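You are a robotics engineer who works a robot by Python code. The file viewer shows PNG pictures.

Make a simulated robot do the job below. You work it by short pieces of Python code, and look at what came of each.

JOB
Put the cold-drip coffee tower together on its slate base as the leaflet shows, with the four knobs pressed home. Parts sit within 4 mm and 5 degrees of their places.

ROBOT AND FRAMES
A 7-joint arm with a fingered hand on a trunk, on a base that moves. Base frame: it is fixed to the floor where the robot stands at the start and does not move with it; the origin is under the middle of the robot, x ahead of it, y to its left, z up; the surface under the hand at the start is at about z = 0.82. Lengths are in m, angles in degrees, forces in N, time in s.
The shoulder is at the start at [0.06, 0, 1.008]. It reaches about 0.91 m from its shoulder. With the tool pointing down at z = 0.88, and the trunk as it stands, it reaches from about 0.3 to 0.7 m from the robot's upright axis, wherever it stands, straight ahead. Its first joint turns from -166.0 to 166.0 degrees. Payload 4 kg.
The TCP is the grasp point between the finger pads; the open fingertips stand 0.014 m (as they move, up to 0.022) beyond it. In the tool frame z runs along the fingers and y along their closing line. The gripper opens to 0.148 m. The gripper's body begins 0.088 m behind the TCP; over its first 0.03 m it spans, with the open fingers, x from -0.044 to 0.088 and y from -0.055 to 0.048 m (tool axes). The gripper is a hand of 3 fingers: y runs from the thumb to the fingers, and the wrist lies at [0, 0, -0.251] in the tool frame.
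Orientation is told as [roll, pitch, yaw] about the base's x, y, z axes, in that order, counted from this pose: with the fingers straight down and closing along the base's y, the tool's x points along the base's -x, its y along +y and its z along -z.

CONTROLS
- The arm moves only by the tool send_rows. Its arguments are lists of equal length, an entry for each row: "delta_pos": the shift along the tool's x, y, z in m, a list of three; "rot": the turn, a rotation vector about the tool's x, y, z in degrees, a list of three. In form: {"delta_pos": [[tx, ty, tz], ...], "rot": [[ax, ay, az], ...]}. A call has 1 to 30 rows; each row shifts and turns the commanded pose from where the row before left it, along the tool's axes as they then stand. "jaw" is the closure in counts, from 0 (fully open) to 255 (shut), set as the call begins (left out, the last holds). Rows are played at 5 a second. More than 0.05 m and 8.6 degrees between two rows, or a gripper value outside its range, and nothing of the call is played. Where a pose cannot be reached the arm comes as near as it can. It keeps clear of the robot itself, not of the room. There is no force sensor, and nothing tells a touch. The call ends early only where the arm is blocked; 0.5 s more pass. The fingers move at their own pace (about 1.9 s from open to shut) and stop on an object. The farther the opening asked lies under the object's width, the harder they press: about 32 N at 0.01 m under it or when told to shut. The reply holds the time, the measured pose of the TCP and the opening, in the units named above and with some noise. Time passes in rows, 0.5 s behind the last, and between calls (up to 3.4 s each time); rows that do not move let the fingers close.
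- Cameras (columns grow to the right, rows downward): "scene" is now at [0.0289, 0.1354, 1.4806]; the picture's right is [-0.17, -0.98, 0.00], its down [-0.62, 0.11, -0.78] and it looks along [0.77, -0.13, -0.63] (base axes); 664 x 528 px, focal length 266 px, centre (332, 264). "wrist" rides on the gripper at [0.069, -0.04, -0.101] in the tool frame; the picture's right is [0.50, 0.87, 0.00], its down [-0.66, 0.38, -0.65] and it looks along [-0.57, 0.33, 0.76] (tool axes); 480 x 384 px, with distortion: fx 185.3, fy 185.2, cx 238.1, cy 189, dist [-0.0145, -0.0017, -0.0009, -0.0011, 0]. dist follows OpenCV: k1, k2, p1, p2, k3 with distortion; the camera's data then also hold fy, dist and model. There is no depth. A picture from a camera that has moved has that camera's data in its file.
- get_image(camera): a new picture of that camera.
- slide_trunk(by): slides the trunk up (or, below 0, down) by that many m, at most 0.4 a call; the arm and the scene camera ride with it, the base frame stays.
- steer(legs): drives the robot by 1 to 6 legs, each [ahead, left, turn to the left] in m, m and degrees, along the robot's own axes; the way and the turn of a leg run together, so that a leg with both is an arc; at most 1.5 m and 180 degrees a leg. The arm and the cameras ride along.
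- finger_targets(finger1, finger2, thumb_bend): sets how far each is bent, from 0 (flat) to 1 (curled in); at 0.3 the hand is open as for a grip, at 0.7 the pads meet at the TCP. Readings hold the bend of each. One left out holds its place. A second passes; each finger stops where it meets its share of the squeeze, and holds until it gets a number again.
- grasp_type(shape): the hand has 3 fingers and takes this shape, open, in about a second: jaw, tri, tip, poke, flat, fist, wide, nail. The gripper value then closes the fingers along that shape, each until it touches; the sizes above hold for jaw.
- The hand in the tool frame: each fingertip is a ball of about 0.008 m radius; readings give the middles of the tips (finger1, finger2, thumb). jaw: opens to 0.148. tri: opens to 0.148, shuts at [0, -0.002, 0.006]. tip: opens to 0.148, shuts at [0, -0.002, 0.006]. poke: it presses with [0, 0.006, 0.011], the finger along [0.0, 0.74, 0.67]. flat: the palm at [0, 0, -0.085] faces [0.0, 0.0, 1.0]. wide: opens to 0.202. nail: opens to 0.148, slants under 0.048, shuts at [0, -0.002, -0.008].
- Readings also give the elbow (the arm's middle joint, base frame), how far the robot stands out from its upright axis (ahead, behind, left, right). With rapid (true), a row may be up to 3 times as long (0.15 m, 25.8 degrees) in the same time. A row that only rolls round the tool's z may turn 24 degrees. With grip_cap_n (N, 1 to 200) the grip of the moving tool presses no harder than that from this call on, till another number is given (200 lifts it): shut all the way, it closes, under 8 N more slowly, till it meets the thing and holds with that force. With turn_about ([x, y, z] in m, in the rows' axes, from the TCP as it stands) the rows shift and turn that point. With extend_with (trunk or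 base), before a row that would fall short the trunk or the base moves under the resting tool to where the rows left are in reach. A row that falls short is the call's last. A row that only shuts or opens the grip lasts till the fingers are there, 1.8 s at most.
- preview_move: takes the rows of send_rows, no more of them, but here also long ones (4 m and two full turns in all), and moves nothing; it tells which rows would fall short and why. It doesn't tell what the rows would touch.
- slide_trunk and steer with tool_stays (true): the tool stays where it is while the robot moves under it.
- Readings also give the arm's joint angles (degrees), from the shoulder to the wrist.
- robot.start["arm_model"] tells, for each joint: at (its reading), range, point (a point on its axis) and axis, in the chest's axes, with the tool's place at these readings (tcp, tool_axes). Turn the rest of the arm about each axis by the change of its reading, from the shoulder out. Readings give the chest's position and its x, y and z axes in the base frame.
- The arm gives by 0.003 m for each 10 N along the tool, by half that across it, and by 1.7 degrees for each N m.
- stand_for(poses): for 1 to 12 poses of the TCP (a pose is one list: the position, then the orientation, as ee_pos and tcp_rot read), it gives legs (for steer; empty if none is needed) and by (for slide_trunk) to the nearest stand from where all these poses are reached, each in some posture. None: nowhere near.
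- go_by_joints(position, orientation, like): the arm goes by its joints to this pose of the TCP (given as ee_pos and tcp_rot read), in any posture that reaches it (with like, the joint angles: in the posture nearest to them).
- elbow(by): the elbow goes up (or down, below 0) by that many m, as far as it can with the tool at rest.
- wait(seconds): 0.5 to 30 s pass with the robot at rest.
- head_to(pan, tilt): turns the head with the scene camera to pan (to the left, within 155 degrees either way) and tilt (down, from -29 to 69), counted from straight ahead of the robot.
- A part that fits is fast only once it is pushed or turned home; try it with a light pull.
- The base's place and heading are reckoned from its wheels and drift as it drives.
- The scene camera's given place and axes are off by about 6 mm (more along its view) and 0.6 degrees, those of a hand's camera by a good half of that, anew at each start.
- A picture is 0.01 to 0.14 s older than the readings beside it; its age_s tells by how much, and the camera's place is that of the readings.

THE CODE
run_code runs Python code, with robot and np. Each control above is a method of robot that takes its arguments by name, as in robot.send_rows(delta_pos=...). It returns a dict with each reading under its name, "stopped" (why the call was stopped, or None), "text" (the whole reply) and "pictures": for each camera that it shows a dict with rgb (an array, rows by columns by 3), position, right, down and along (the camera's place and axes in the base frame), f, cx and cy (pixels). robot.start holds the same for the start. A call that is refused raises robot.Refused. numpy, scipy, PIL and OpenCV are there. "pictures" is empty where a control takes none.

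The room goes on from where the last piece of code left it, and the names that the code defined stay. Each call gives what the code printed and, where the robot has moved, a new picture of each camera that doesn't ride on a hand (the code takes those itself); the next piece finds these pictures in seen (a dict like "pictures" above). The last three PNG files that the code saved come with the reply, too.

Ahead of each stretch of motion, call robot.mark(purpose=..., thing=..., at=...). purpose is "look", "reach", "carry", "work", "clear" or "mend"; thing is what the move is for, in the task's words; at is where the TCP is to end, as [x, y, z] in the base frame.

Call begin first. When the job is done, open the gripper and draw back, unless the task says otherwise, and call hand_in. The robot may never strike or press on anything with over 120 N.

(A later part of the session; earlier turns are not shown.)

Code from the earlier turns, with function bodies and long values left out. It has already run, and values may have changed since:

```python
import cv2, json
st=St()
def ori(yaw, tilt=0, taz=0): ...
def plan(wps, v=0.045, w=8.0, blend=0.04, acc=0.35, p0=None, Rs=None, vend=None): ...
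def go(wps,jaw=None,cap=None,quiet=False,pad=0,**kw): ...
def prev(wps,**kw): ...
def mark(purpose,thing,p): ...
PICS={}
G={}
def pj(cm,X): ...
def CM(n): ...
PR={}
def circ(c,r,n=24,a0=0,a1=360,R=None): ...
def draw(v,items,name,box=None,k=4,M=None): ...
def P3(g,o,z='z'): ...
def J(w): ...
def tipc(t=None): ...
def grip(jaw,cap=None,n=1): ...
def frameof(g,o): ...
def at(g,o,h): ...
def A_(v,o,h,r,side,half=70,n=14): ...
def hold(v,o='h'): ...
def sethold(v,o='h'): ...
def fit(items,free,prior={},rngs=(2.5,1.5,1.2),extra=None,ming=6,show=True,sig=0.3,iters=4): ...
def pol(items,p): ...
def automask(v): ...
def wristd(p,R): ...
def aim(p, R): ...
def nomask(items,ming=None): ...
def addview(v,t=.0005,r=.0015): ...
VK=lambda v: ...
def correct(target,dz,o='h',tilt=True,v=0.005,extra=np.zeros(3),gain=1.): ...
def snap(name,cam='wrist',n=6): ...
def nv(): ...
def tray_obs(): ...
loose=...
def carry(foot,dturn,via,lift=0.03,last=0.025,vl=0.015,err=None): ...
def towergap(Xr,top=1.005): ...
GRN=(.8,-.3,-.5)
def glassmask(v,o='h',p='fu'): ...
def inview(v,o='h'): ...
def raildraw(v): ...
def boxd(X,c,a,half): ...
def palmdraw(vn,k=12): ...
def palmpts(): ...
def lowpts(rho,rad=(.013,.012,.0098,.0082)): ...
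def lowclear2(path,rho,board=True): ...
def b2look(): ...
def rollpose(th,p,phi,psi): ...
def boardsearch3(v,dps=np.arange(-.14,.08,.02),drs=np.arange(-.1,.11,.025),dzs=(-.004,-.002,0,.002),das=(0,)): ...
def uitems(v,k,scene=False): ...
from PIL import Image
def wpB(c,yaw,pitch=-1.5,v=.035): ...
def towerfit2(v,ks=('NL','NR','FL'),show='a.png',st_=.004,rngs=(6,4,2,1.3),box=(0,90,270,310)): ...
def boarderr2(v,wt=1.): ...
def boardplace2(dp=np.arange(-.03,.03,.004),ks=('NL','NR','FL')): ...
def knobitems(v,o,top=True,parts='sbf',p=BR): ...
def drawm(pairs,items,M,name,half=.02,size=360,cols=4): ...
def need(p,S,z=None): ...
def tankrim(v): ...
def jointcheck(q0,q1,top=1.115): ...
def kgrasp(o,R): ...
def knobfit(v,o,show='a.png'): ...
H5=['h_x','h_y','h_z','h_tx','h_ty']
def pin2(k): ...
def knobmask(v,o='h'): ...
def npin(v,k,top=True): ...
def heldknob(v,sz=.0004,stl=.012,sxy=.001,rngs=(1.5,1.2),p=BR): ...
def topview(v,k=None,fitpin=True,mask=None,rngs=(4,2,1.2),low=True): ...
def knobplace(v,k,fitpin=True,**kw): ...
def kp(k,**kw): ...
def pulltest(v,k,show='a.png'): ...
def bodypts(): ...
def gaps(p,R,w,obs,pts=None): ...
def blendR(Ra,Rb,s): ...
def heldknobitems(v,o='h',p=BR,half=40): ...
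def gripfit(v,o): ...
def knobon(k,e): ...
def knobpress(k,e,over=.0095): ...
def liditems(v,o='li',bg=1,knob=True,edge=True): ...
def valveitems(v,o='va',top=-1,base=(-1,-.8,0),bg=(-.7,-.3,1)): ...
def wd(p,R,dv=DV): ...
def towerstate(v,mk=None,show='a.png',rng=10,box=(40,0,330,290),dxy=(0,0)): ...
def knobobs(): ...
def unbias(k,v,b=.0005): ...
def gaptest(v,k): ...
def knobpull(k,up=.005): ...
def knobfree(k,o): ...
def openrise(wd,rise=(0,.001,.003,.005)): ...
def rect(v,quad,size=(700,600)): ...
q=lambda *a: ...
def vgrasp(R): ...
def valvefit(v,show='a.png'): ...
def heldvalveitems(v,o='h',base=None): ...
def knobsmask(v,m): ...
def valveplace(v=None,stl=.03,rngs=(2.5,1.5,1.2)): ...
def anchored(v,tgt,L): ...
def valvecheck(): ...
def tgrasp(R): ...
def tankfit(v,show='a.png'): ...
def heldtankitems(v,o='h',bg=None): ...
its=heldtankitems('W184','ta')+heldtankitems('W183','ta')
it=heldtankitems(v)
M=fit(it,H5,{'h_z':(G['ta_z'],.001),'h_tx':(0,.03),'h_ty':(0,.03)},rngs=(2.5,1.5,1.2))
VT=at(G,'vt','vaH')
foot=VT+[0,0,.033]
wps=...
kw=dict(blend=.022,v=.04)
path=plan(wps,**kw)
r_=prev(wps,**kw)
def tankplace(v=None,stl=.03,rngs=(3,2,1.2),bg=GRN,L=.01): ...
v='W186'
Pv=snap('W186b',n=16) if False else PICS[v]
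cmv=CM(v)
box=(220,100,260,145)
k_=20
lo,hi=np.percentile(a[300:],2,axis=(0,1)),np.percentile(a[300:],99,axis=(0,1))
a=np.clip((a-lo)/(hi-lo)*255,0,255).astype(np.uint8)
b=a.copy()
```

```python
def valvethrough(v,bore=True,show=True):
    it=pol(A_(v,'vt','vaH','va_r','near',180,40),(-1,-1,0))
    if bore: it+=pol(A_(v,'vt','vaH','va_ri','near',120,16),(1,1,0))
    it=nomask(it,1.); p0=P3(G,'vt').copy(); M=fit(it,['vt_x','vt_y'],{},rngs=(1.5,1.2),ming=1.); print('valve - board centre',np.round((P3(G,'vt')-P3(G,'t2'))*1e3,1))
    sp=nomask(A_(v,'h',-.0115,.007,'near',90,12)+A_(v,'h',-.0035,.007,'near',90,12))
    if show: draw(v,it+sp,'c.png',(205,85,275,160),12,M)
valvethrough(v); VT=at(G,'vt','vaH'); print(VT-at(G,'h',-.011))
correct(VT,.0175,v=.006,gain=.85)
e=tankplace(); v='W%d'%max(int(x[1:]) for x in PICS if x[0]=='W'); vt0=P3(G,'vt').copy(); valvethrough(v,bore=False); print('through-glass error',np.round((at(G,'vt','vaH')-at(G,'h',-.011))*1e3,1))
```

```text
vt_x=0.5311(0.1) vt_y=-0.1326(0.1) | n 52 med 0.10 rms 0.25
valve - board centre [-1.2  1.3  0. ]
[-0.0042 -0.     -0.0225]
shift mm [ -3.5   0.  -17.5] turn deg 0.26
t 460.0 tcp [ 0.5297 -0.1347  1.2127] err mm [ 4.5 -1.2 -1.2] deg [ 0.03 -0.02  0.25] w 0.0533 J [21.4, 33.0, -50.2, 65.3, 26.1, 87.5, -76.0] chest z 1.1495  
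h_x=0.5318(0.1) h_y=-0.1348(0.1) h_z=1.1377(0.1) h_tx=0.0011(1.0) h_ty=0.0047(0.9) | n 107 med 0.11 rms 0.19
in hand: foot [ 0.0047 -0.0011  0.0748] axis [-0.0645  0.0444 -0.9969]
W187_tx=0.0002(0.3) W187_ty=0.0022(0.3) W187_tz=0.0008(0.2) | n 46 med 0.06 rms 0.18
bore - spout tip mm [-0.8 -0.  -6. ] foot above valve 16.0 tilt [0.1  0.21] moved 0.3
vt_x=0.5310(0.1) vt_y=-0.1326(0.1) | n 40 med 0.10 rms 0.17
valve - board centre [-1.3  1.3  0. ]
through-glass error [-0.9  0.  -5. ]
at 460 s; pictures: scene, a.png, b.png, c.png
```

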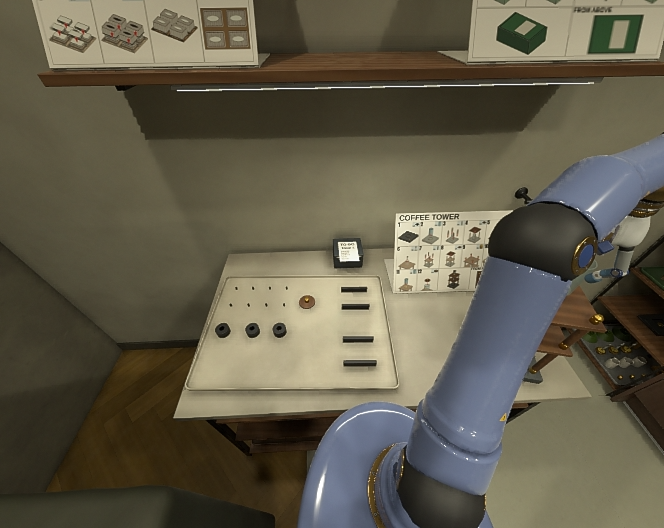

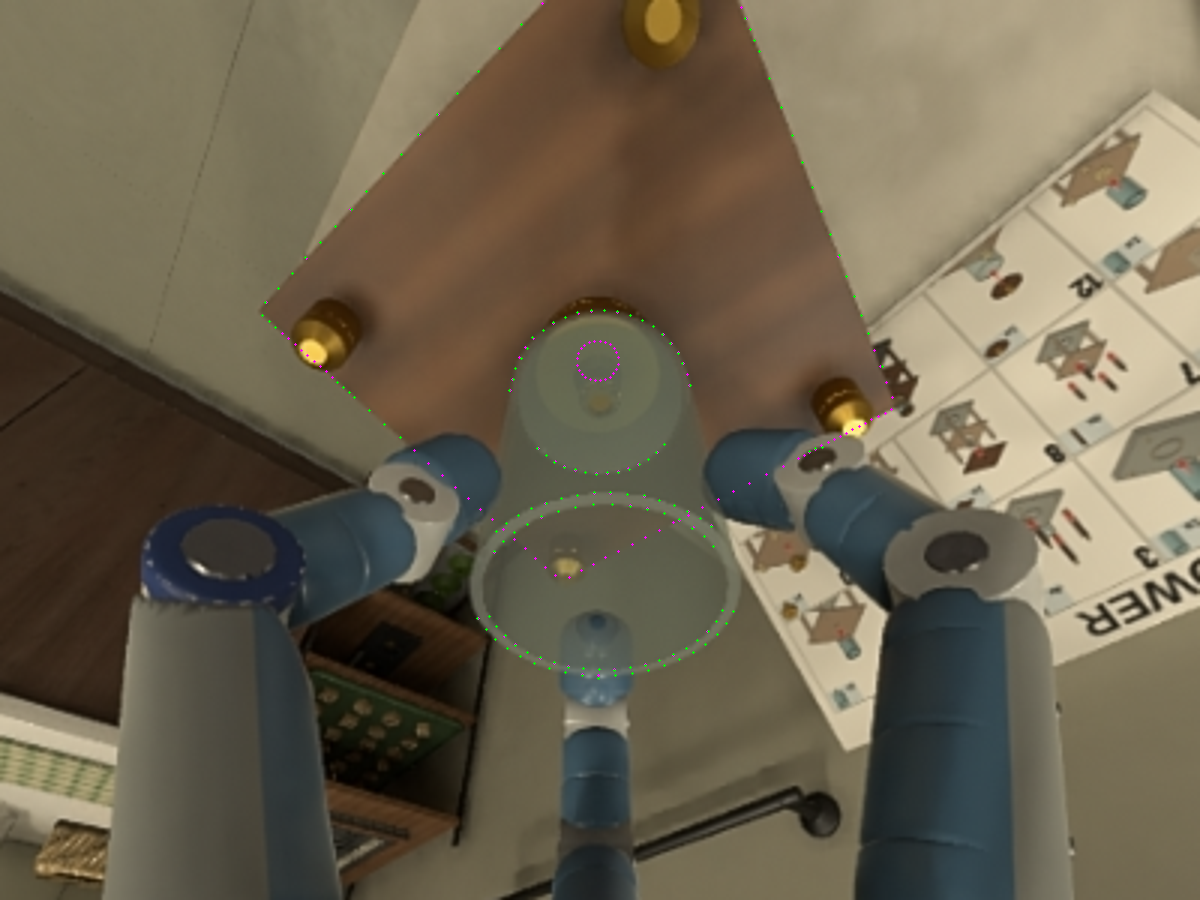

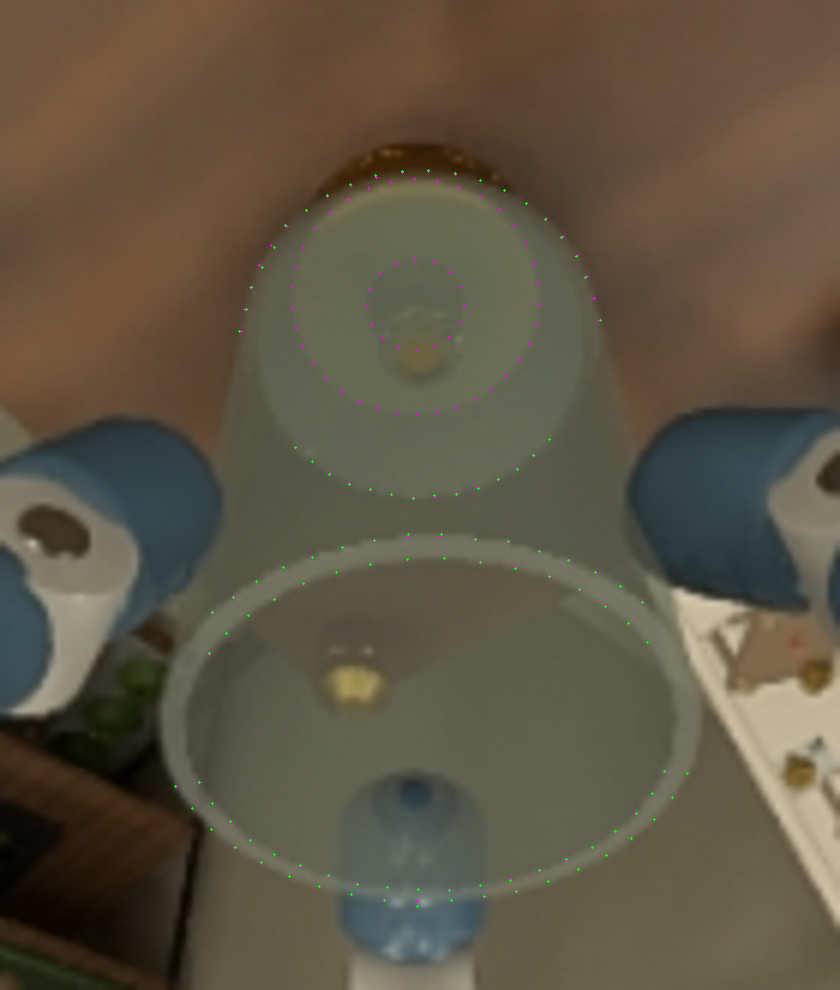

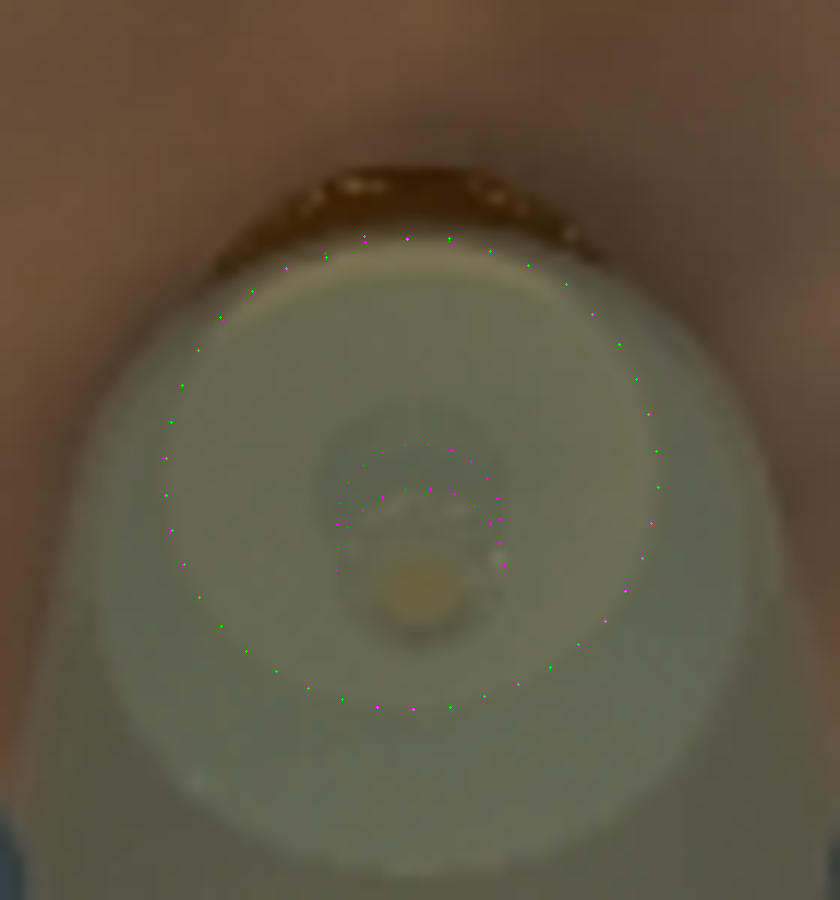

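```python
VT=at(G,'vt','vaH'); st.hp0,st.ha0=st.hp.copy(),st.ha.copy(); d=np.array([-.0007,0,0]); p=st.p.copy()
go([(p+d+[0,0,-.002],None,.002),(p+d+[0,0,-.0098],None,.003)],acc=1,blend=.0005)
e=tankplace(); v='W%d'%max(int(x[1:]) for x in PICS if x[0]=='W'); valvethrough(v,bore=False)
```

```text
t 461.1 tcp [ 0.5282 -0.1329  1.2037] err mm [ 3.7  0.5 -0.4] deg [ 0.03 -0.02  0.25] w 0.0533 J [20.7, 32.4, -50.2, 68.1, 25.7, 85.4, -76.4] chest z 1.1495  
h_x=0.5305(0.1) h_y=-0.1339(0.1) h_z=1.1285(0.1) h_tx=-0.0091(0.9) h_ty=0.0106(0.9) | n 107 med 0.10 rms 0.18
in hand: foot [ 0.0042 -0.0005  0.0748] axis [-0.0569  0.0345 -0.9978]
W188_tx=0.0001(0.3) W188_ty=0.0012(0.4) W188_tz=-0.0002(0.3) | n 44 med 0.06 rms 0.24
bore - spout tip mm [0.3 0.2 4.2] foot above valve 5.8 tilt [-0.49  0.58] moved 0.8
vt_x=0.5311(0.1) vt_y=-0.1326(0.1) | n 40 med 0.10 rms 0.11
valve - board centre [-1.2  1.3  0. ]
at 461 s; pictures: scene, a.png, b.png, c.png
```

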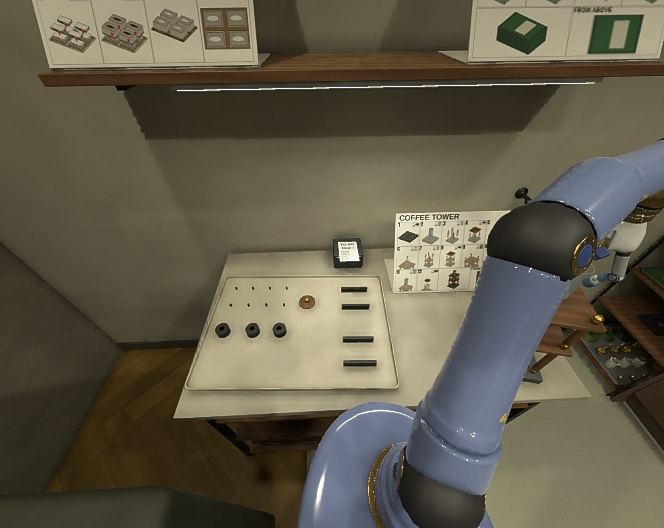

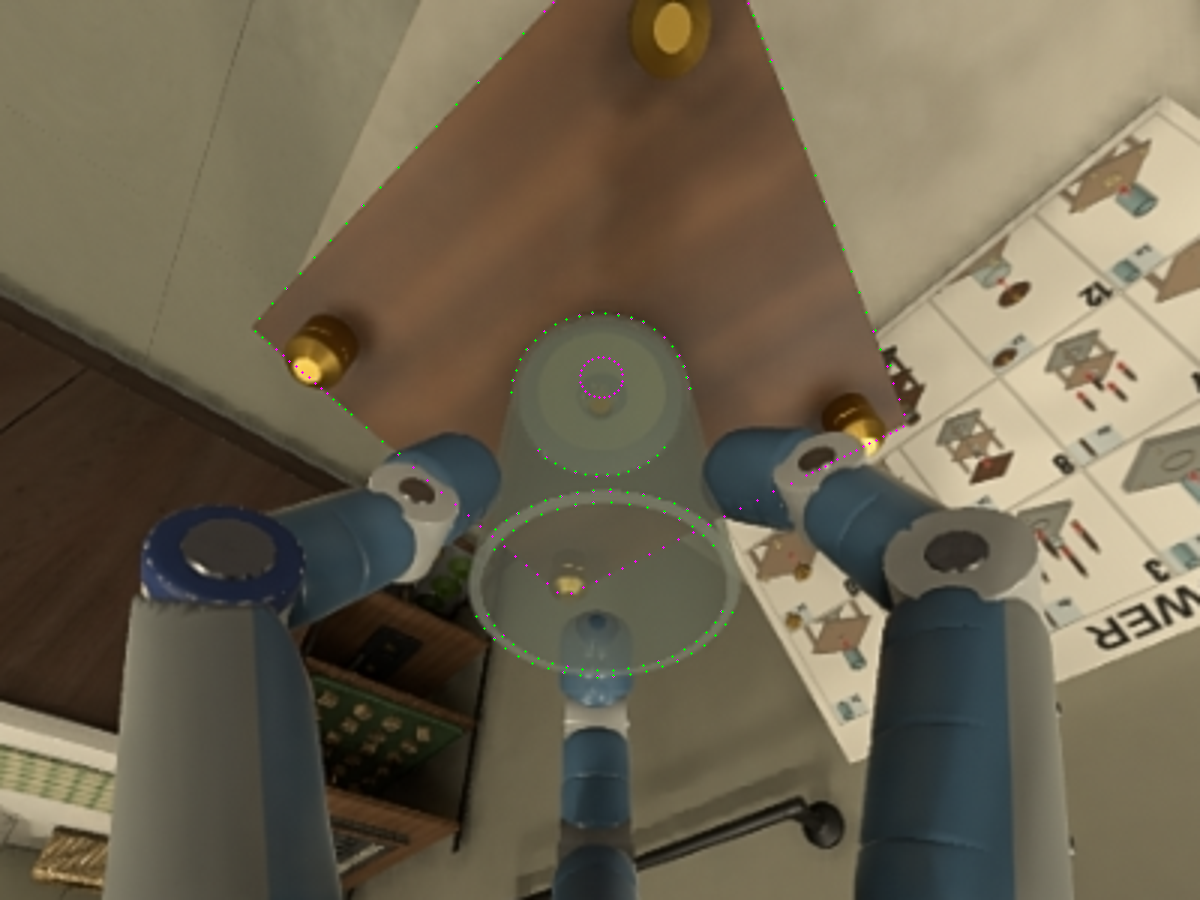

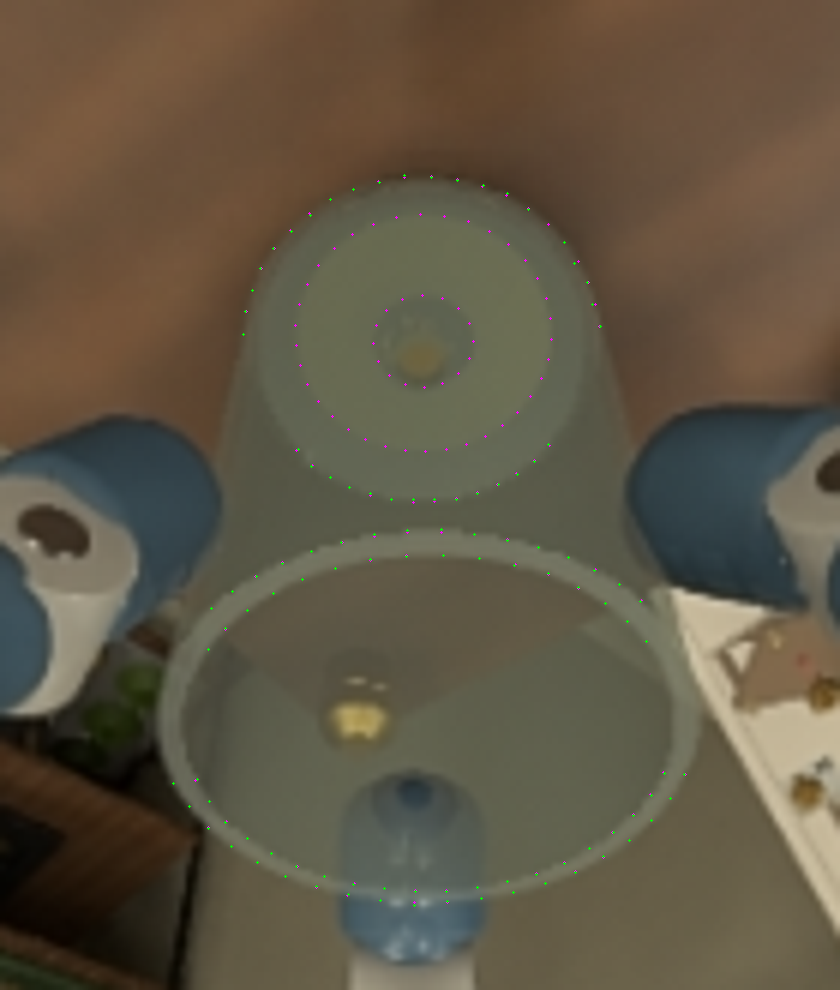

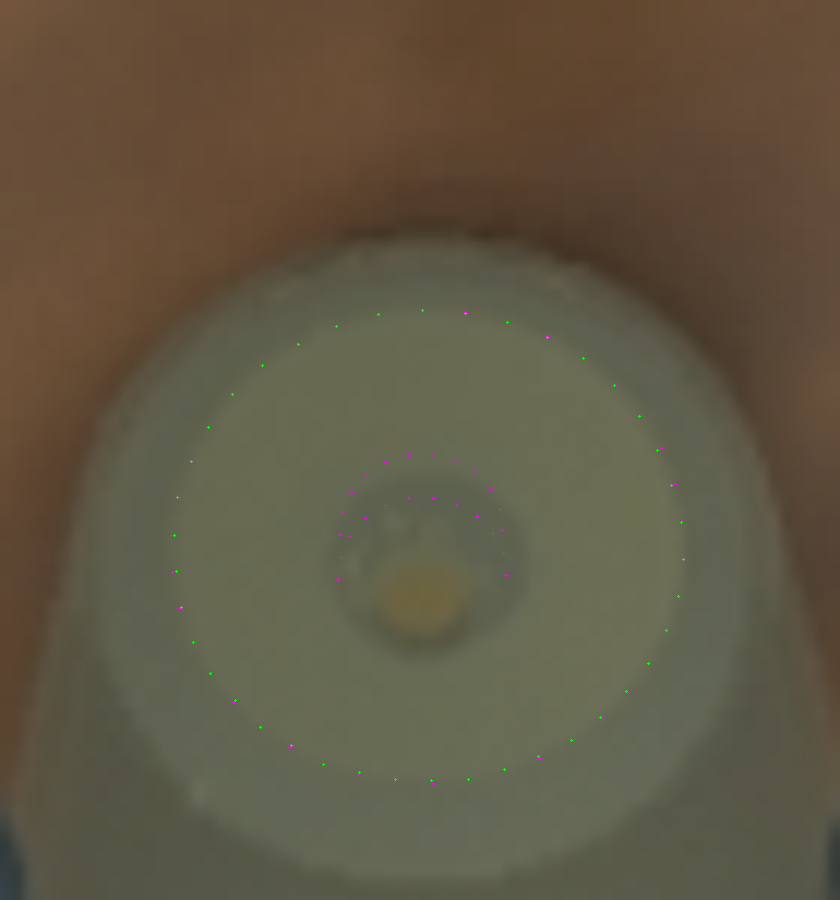

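```python
go([(st.p+[.0006,-.0006,-.0052],None,.002)],acc=1)
e=tankplace(); v='W%d'%max(int(x[1:]) for x in PICS if x[0]=='W'); valvethrough(v,bore=False); print('foot - board centre',np.round((P3(G,'h')-P3(G,'t2'))*1e3,1))
```

```text
t 462.9 tcp [ 0.5271 -0.1327  1.1976] err mm [ 2.   1.4 -1.3] deg [0.01 0.07 0.14] w 0.0534 J [20.3, 32.4, -50.1, 69.2, 25.6, 84.3, -76.4] chest z 1.1495  
h_x=0.5301(0.1) h_y=-0.1332(0.1) h_z=1.1226(0.1) h_tx=-0.0059(1.0) h_ty=0.0075(1.0) | n 105 med 0.11 rms 0.19
in hand: foot [ 0.0043 -0.0007  0.0746] axis [-0.0606  0.0367 -0.9975]
W189_tx=0.0009(0.3) W189_ty=0.0009(0.3) W189_tz=0.0006(0.3) | n 40 med 0.05 rms 0.10
bore - spout tip mm [-0.  -0.3  9.3] foot above valve 0.7 tilt [-0.31  0.41] moved 0.6
vt_x=0.5311(0.1) vt_y=-0.1325(0.1) | n 40 med 0.10 rms 0.23
valve - board centre [-1.2  1.4  0. ]
foot - board centre [-1.3  1.7 17.4]
at 463 s; pictures: scene, a.png, b.png, c.png
```

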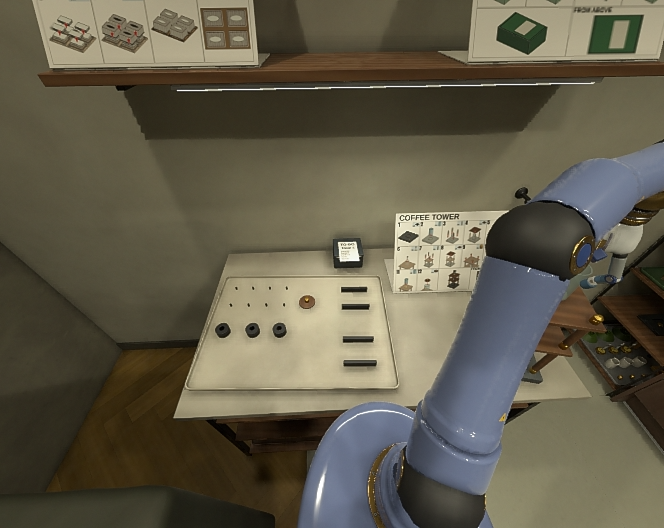

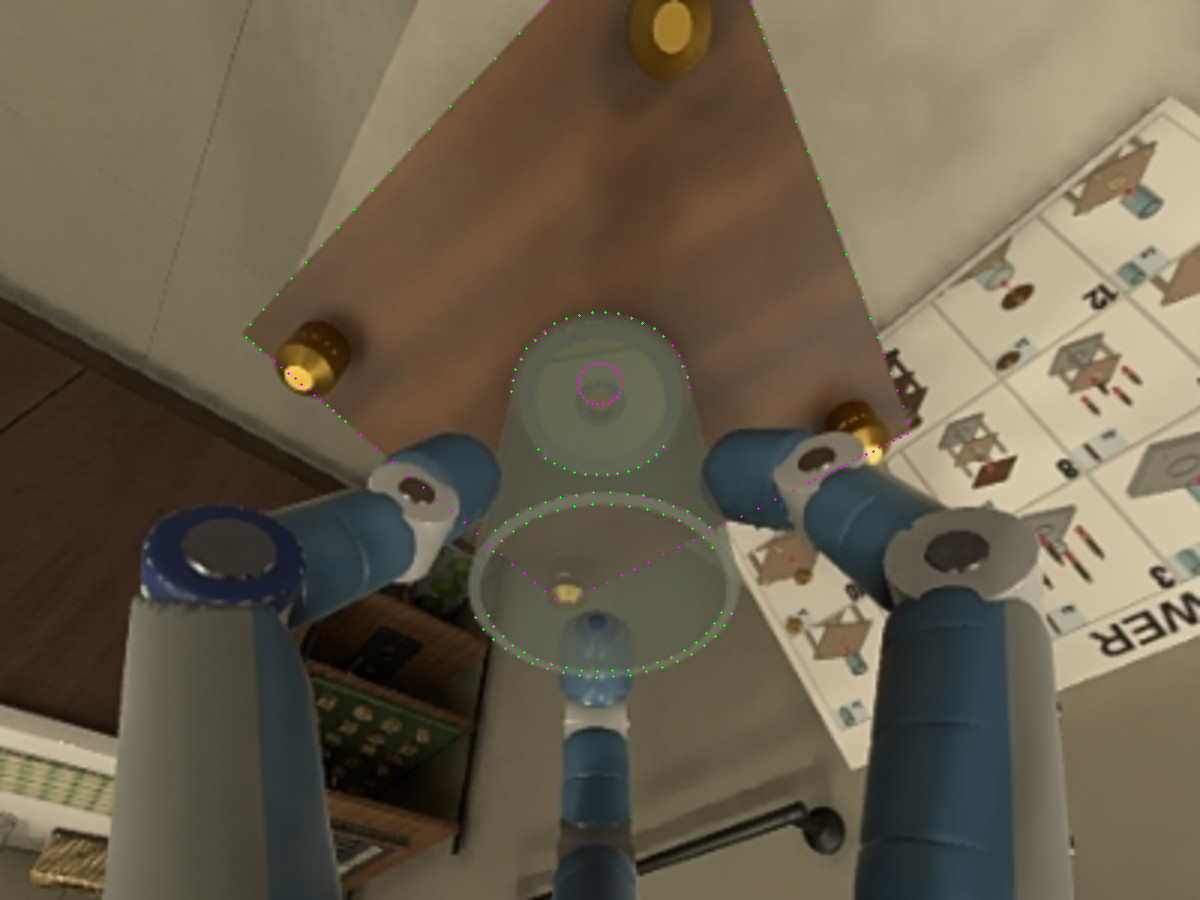

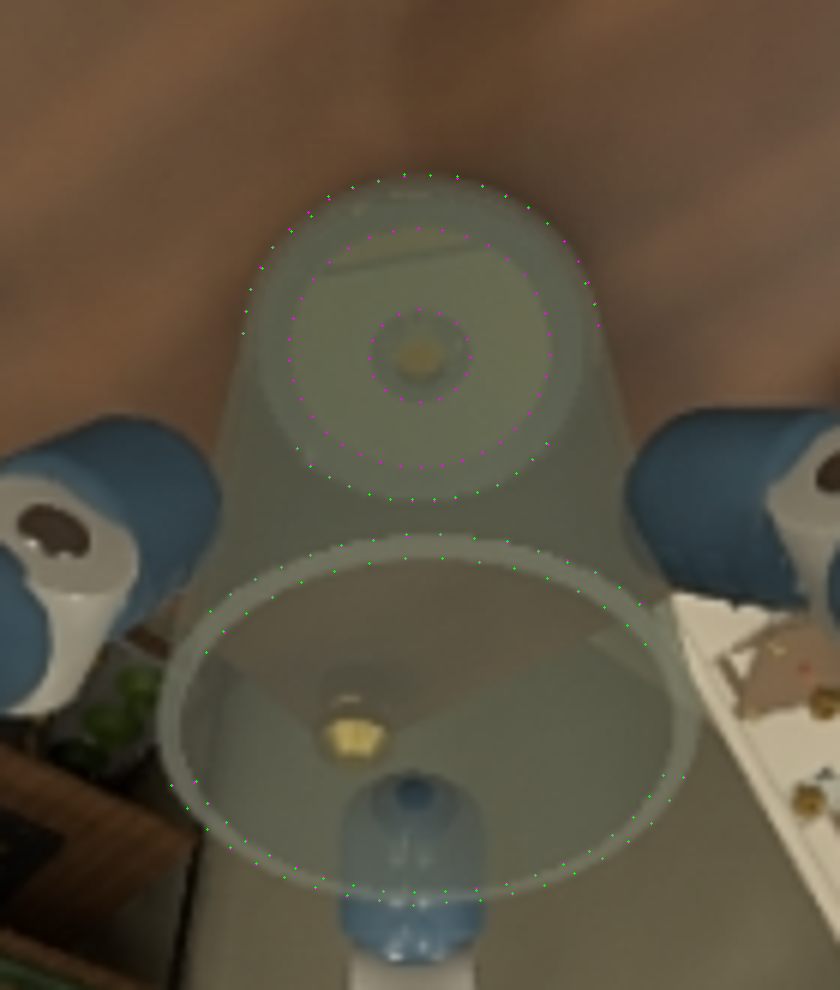

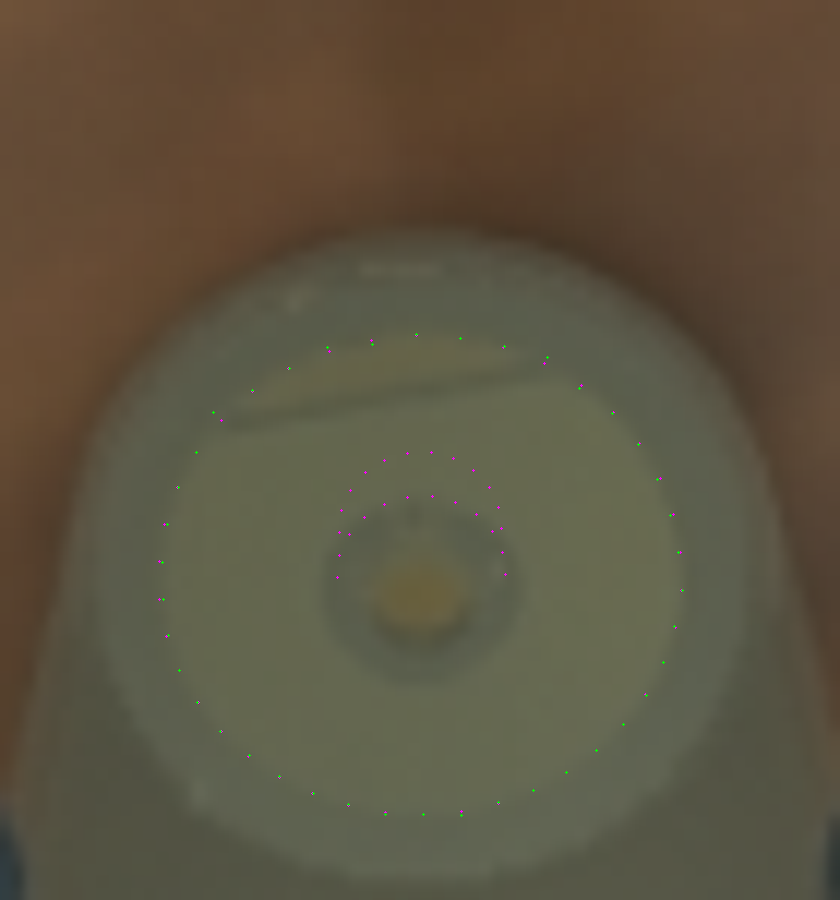

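```python
mark('clear','tall glass',st.p+[0,0,.05]); openrise(.078,rise=(0,0,.001,.003)); loose.pop('tank'); loose['holder3']=([G['ta_x'],G['ta_y'],.8245],.0245,.022)
v=nv(); snap(v)
for a in('x','y','z','tx','ty'): G['tk_'+a]=G['h_'+a]
it1,M1=topview(v,None,mask=knobsmask(v,glassmask(v,'tk','ta')),rngs=(6,3,1.2)); it=heldtankitems(v,'tk',bg=GRN)
M=fit(it,['tk_'+a for a in('x','y','z','tx','ty')],{'tk_z':(G['tk_z'],.001)},rngs=(3,2,1.2)); valvethrough(v,bore=False,show=False)
print('glass foot - board centre',np.round((P3(G,'tk')-P3(G,'t2'))*1e3,1),'rim',at(G,'tk','taH'),'tilt',np.degrees([G['tk_tx'],G['tk_ty']]))
draw(v,it+it1,'a.png',(40,0,440,300),3,M+M1)
```

```text
t 465.1 tcp [ 0.5281 -0.1329  1.2012] err mm [ 3.   1.1 -0.7] deg [0.01 0.07 0.14] w 0.0774 J [20.7, 32.6, -49.9, 68.2, 25.7, 85.0, -76.2] chest z 1.1495  
[[0.0407, 0.024, 0.0046], [-0.0408, 0.0226, 0.0061], [-0.0006, -0.0463, 0.0046]]
W190_tx=0.0004(0.3) W190_ty=0.0012(0.3) W190_tz=-0.0003(0.3) | n 39 med 0.05 rms 0.10
tk_x=0.5310(0.1) tk_y=-0.1324(0.1) tk_z=1.1230(0.1) tk_tx=0.0024(1.0) tk_ty=0.0008(1.0) | n 107 med 0.10 rms 0.17
vt_x=0.5310(0.1) vt_y=-0.1325(0.1) | n 35 med 0.18 rms 0.19
valve - board centre [-1.3  1.4  0. ]
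glass foot - board centre [-1.3  1.5 17.2] rim [ 0.5313 -0.1323  1.2098] tilt [0.1393 0.0485]
at 465 s; pictures: scene, a.png
```

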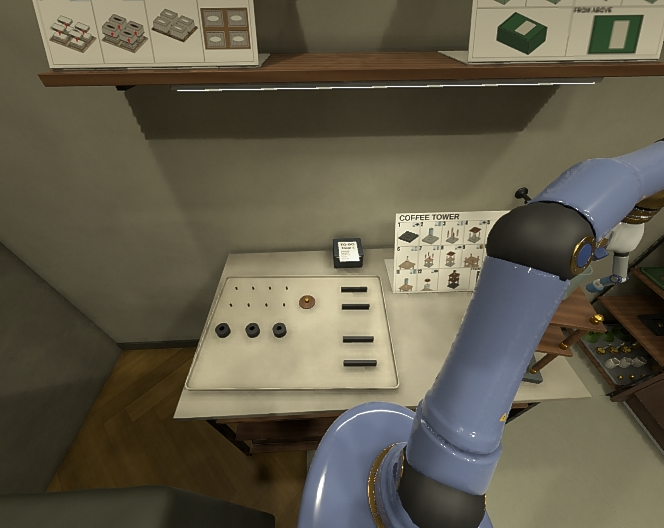

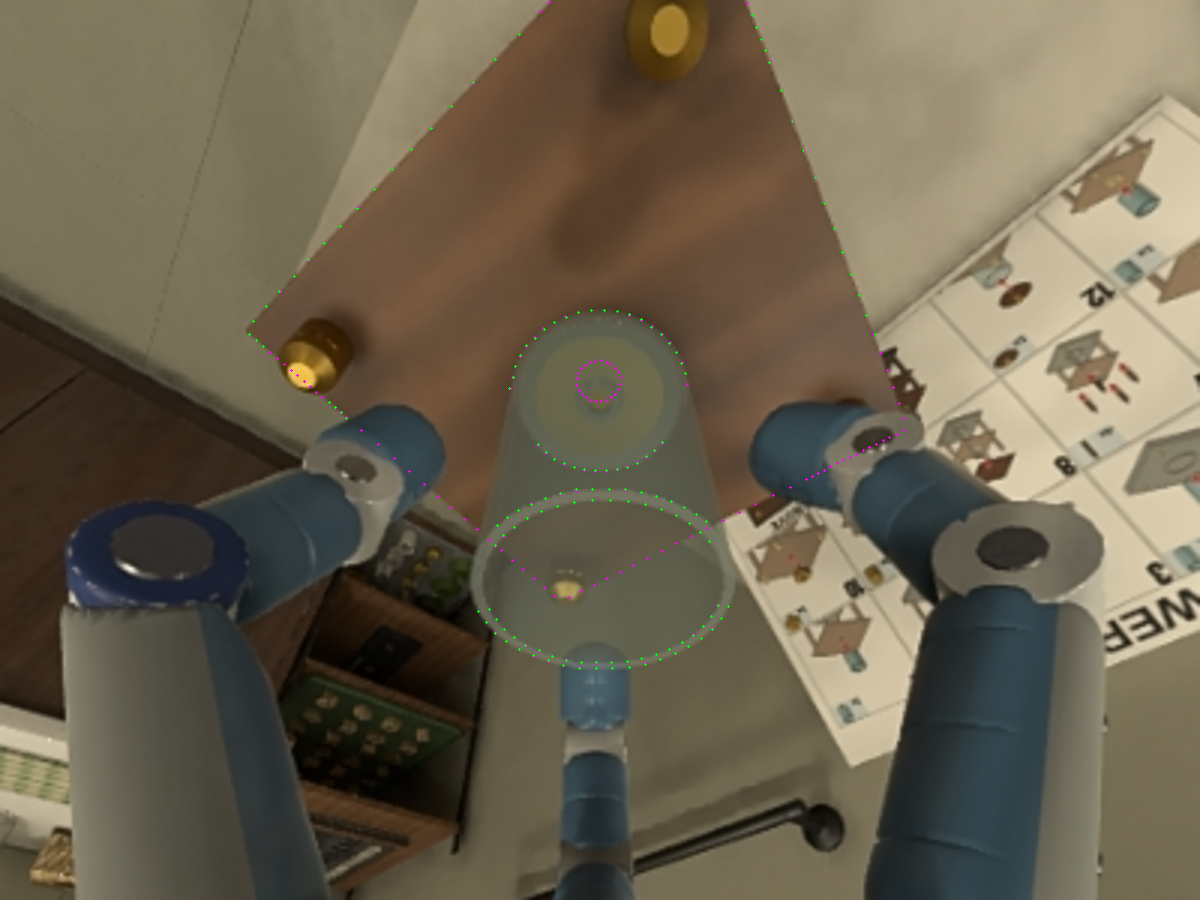

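```python
LH=.0108; R=ori(-9)
def lgrasp(R): return P3(G,'li')+[0,0,LH]-R@np.array([0,0,.006])
pg=lgrasp(R); ph=pg+[0,0,.04]
wps=[(st.p+[0,0,.055],None,.016),(np.array([.54,.0,1.26]),blendR(st.R,R,.15)),(np.array([.62,.22,1.15]),blendR(st.R,R,.55)),(np.array([.74,.46,.95]),R),(ph,R,.02)]
path=plan(wps,blend=.018); print(len(path),max(wristd(p,R_) for p,R_ in path)); r_=prev(wps,blend=.018)
tob=[('tank',P3(G,'tk'),.0868,.0292)]
print([round(gaps(p,R_,.077,tob)['tank']*1e3) for p,R_ in path[:12]])
cl={n:round(min(gaps(p,R_,.077,knobobs()+tray_obs()+tob)[n] for p,R_ in path)*1e3) for n in('nNL','nFL','nFR','nNR','tank','lidknob')}; print(cl)
assert 'every row is in reach' in r_['text'] and min(cl.values())>3
mark('reach','lid',pg)
go(wps,blend=.018,cap=8)
def lidfit(v,show='a.png'):
    automask(v); it=liditems(v); X0=P3(G,'li').copy(); M=fit(it,['li_x','li_y'],{},rngs=(6,3,1.2),ming=4,show=True)
    c,rho=tipc(); P=PICS[v]; tc=P['tcp']+P['tR']@c
    print('lid',P3(G,'li'),'moved',np.round((P3(G,'li')-X0)*1e3,1),'disc - tips centre mm',np.round((P3(G,'li')-tc)*1e3,1),'rho %.4f'%rho)
    if show: draw(v,it,show,(150,70,330,250),5,M)
v=nv(); snap(v); print(v); lidfit(v)
```

```text
25 0.6118831981659824
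25 rows: every row is in reach
fingertips at the last pose, as now bent (base frame): [[0.851, 0.21, 0.887], [0.922, 0.168, 0.886], [0.851, 0.129, 0.887]]
[3, 3, 10, 23, 34, 39, 65, 100, 127, 156, 183, 215]
{'nNL': 81, 'nFL': 83, 'nFR': 76, 'nNR': 70, 'tank': 3, 'lidknob': 41}
Traceback (most recent call last):
  File "code261", line 9, in <module>
    assert 'every row is in reach' in r_['text'] and min(cl.values())>3
           ^^^^^^^^^^^^^^^^^^^^^^^^^^^^^^^^^^^^^^^^^^^^^^^^^^^^^^^^^^^^
AssertionError
at 465 s; pictures: scene
```

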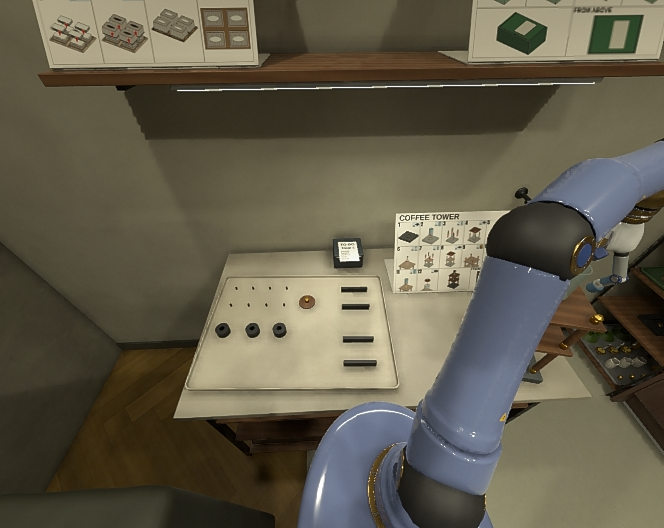

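```python
st.p=st.mp.copy(); wps[0]=(st.p+[0,0,.055],None,.016)
path=plan(wps,blend=.018); print([round(gaps(p,R_,.077,tob)['tank']*1e3) for p,R_ in path[:12]])
assert min(gaps(p,R_,.077,tob)['tank'] for p,R_ in path)>.004
mark('reach','lid',pg)
go(wps,blend=.018,cap=8)
def lidfit(v,show='a.png'):
    automask(v); it=liditems(v); X0=P3(G,'li').copy(); M=fit(it,['li_x','li_y'],{},rngs=(6,3,1.2),ming=4,show=True)
    c,rho=tipc(); P=PICS[v]; tc=P['tcp']+P['tR']@c
    print('lid',P3(G,'li'),'moved',np.round((P3(G,'li')-X0)*1e3,1),'disc - tips centre mm',np.round((P3(G,'li')-tc)*1e3,1),'rho %.4f'%rho)
    if show: draw(v,it,show,(150,70,330,250),5,M)
v=nv(); snap(v); print(v); lidfit(v)
```

```text
[5, 5, 11, 23, 32, 39, 66, 101, 128, 156, 184, 216]
t 470.6 tcp [0.7465 0.4795 0.8918] err mm [-2.8 -0.7 -1.8] deg [ 0.1  -0.02  0.31] w 0.0776 J [-30.7, 60.0, -19.0, 65.6, 19.8, 57.3, -71.2] chest z 1.1504  
W191
li_x=0.7491(0.0) li_y=0.4794(0.0) | n 96 med 0.16 rms 0.28
lid [0.7491 0.4794 0.8368] moved [-0.1 -0.8  0. ] disc - tips centre mm [  2.8  -1.  -50.2] rho 0.0467
at 471 s; pictures: scene, a.png
```

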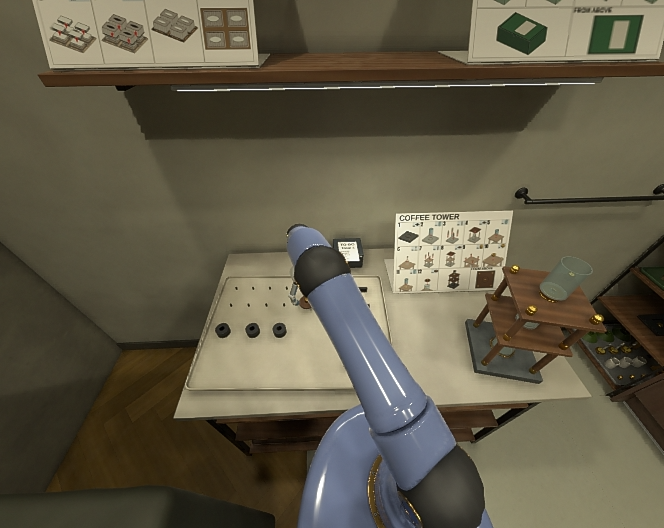

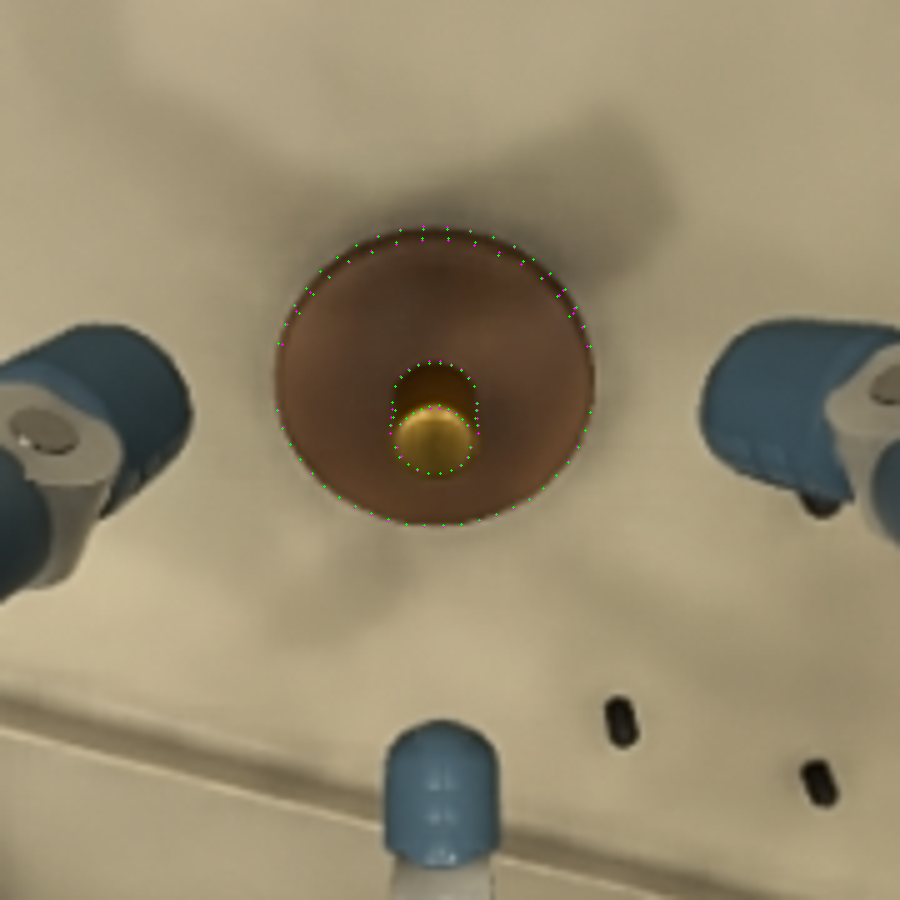

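```python
pg=lgrasp(R); p,Rr=aim(pg,R); p[:2]+=.15*(st.p-p)[:2]; p[2]+=.0005
go([(p+[0,0,.02],Rr,.012),(p,Rr,.008)],acc=.5,blend=.004,jaw=J(.031))
v=nv(); snap(v); print(v); lidfit(v)
g0=dict(G); it=liditems(v); fit(it,['li_x','li_y','li_z'],{},rngs=(1.5,1.2),ming=4); G.update(g0)
```

```text
t 472.3 tcp [0.7492 0.4792 0.8544] err mm [-2.2 -0.6 -1.1] deg [-0.15  0.01  0.36] w 0.032 J [-30.0, 64.6, -18.1, 63.6, 19.7, 54.8, -70.8] chest z 1.1504  
W192
li_x=0.7497(0.1) li_y=0.4792(0.1) | n 56 med 0.25 rms 0.46
lid [0.7497 0.4792 0.8368] moved [ 0.5 -0.2  0. ] disc - tips centre mm [  1.3   0.9 -12.4] rho 0.0214
li_x=0.7495(0.1) li_y=0.4791(0.1) li_z=0.8372(0.2) | n 56 med 0.21 rms 0.44
at 472 s; pictures: scene, a.png
```

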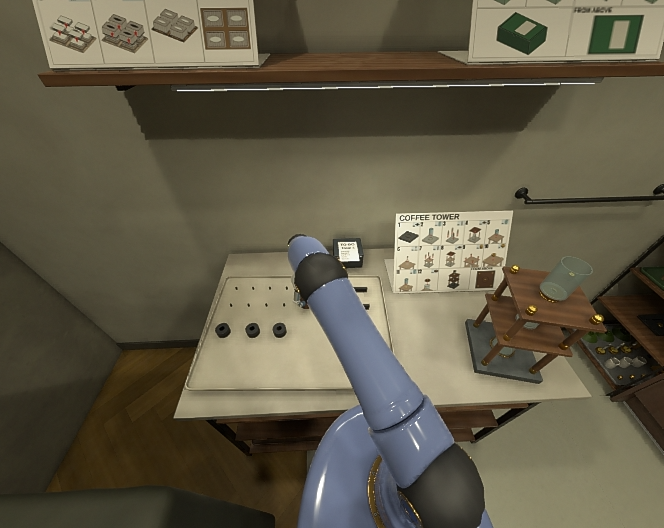

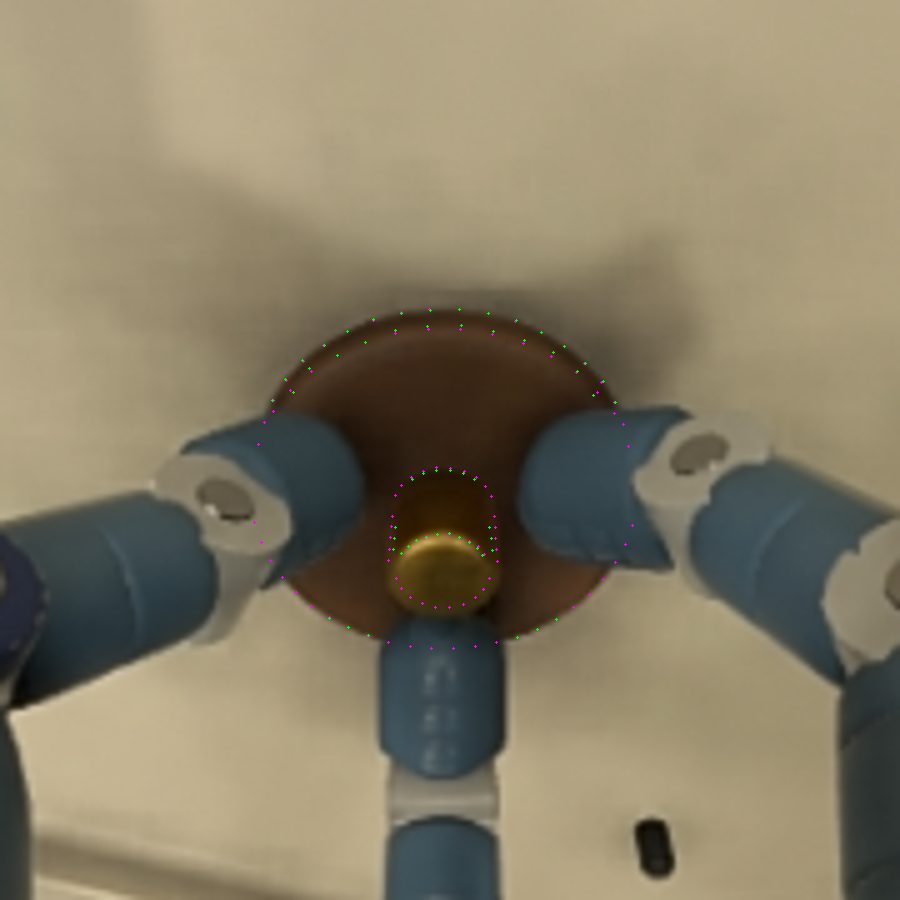

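```python
go([(st.p+[.0009,.0006,-.0018],None,.003)],acc=1)
grip(255,cap=12,n=2)
v=nv(); snap(v); print(v)
def heldliditems(v,o='h',bg=1,knob=True):
    it=pol(A_(v,o,'li_t','li_r','near',62,24),bg)
    it+=pol([(v,lambda g,c,a=a:circ(at(g,o,-.0005),g['li_r'],8,np.degrees(np.arctan2((c-P3(g,o))[1],(c-P3(g,o))[0]))+a-17,np.degrees(np.arctan2((c-P3(g,o))[1],(c-P3(g,o))[0]))+a+17,frameof(g,o))) for a in(137,-137)],bg)
    if knob: it+=pol(A_(v,o,'li_kf','li_kr','far',80,12),(-.7,-.3,1))+pol(A_(v,o,'li_kh','li_kq','near',50,8),-1)
    return nomask(it,3)
G['li_kf']=.0145
for a in('x','y','z','tx','ty'): G['h_'+a]=G['li_'+a]
it=heldliditems(v); M=fit(it,['h_x','h_y','li_kf','li_kh'],{'li_kf':(.0145,.001),'li_kh':(.015,.001)},rngs=(3,1.5,1.2)); g0=dict(G)
M=fit(it,H5,{'h_z':(G['li_z'],.001),'h_tx':(0,.05),'h_ty':(0,.05)},rngs=(1.5,1.2)); draw(v,it,'a.png',(185,115,295,215),9,M)
```

```text
t 473.0 tcp [0.7515 0.4791 0.8525] err mm [-0.8 -1.3 -1.2] deg [-0.17 -0.09  0.36] w 0.0305 J [-29.9, 64.8, -18.1, 63.2, 19.7, 54.9, -70.8] chest z 1.1504  
t 474.3 tcp [0.7515 0.4792 0.852 ] err mm [-0.8 -1.2 -1.7] deg [-0.17 -0.09  0.36] w 0.011 J [-29.9, 64.8, -18.1, 63.1, 19.7, 54.9, -70.8] chest z 1.1503  
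  tips [[0.0107, 0.0077, 0.0064], [-0.0109, 0.0052, 0.0053], [0.0008, -0.0144, 0.0065]] centre [ 0.0008 -0.0011  0.0061] rho 0.0133 [0.67, 0.68, 0.67]
W193
h_x=0.7504(0.1) h_y=0.4787(0.1) li_kf=0.0151(0.1) li_kh=0.0147(0.2) | n 56 med 0.11 rms 0.16
h_x=0.7503(0.1) h_y=0.4786(0.1) h_z=0.8372(0.2) h_tx=-0.0055(3.8) h_ty=0.0006(4.3) | n 56 med 0.09 rms 0.14
at 474 s; pictures: scene, a.png
```

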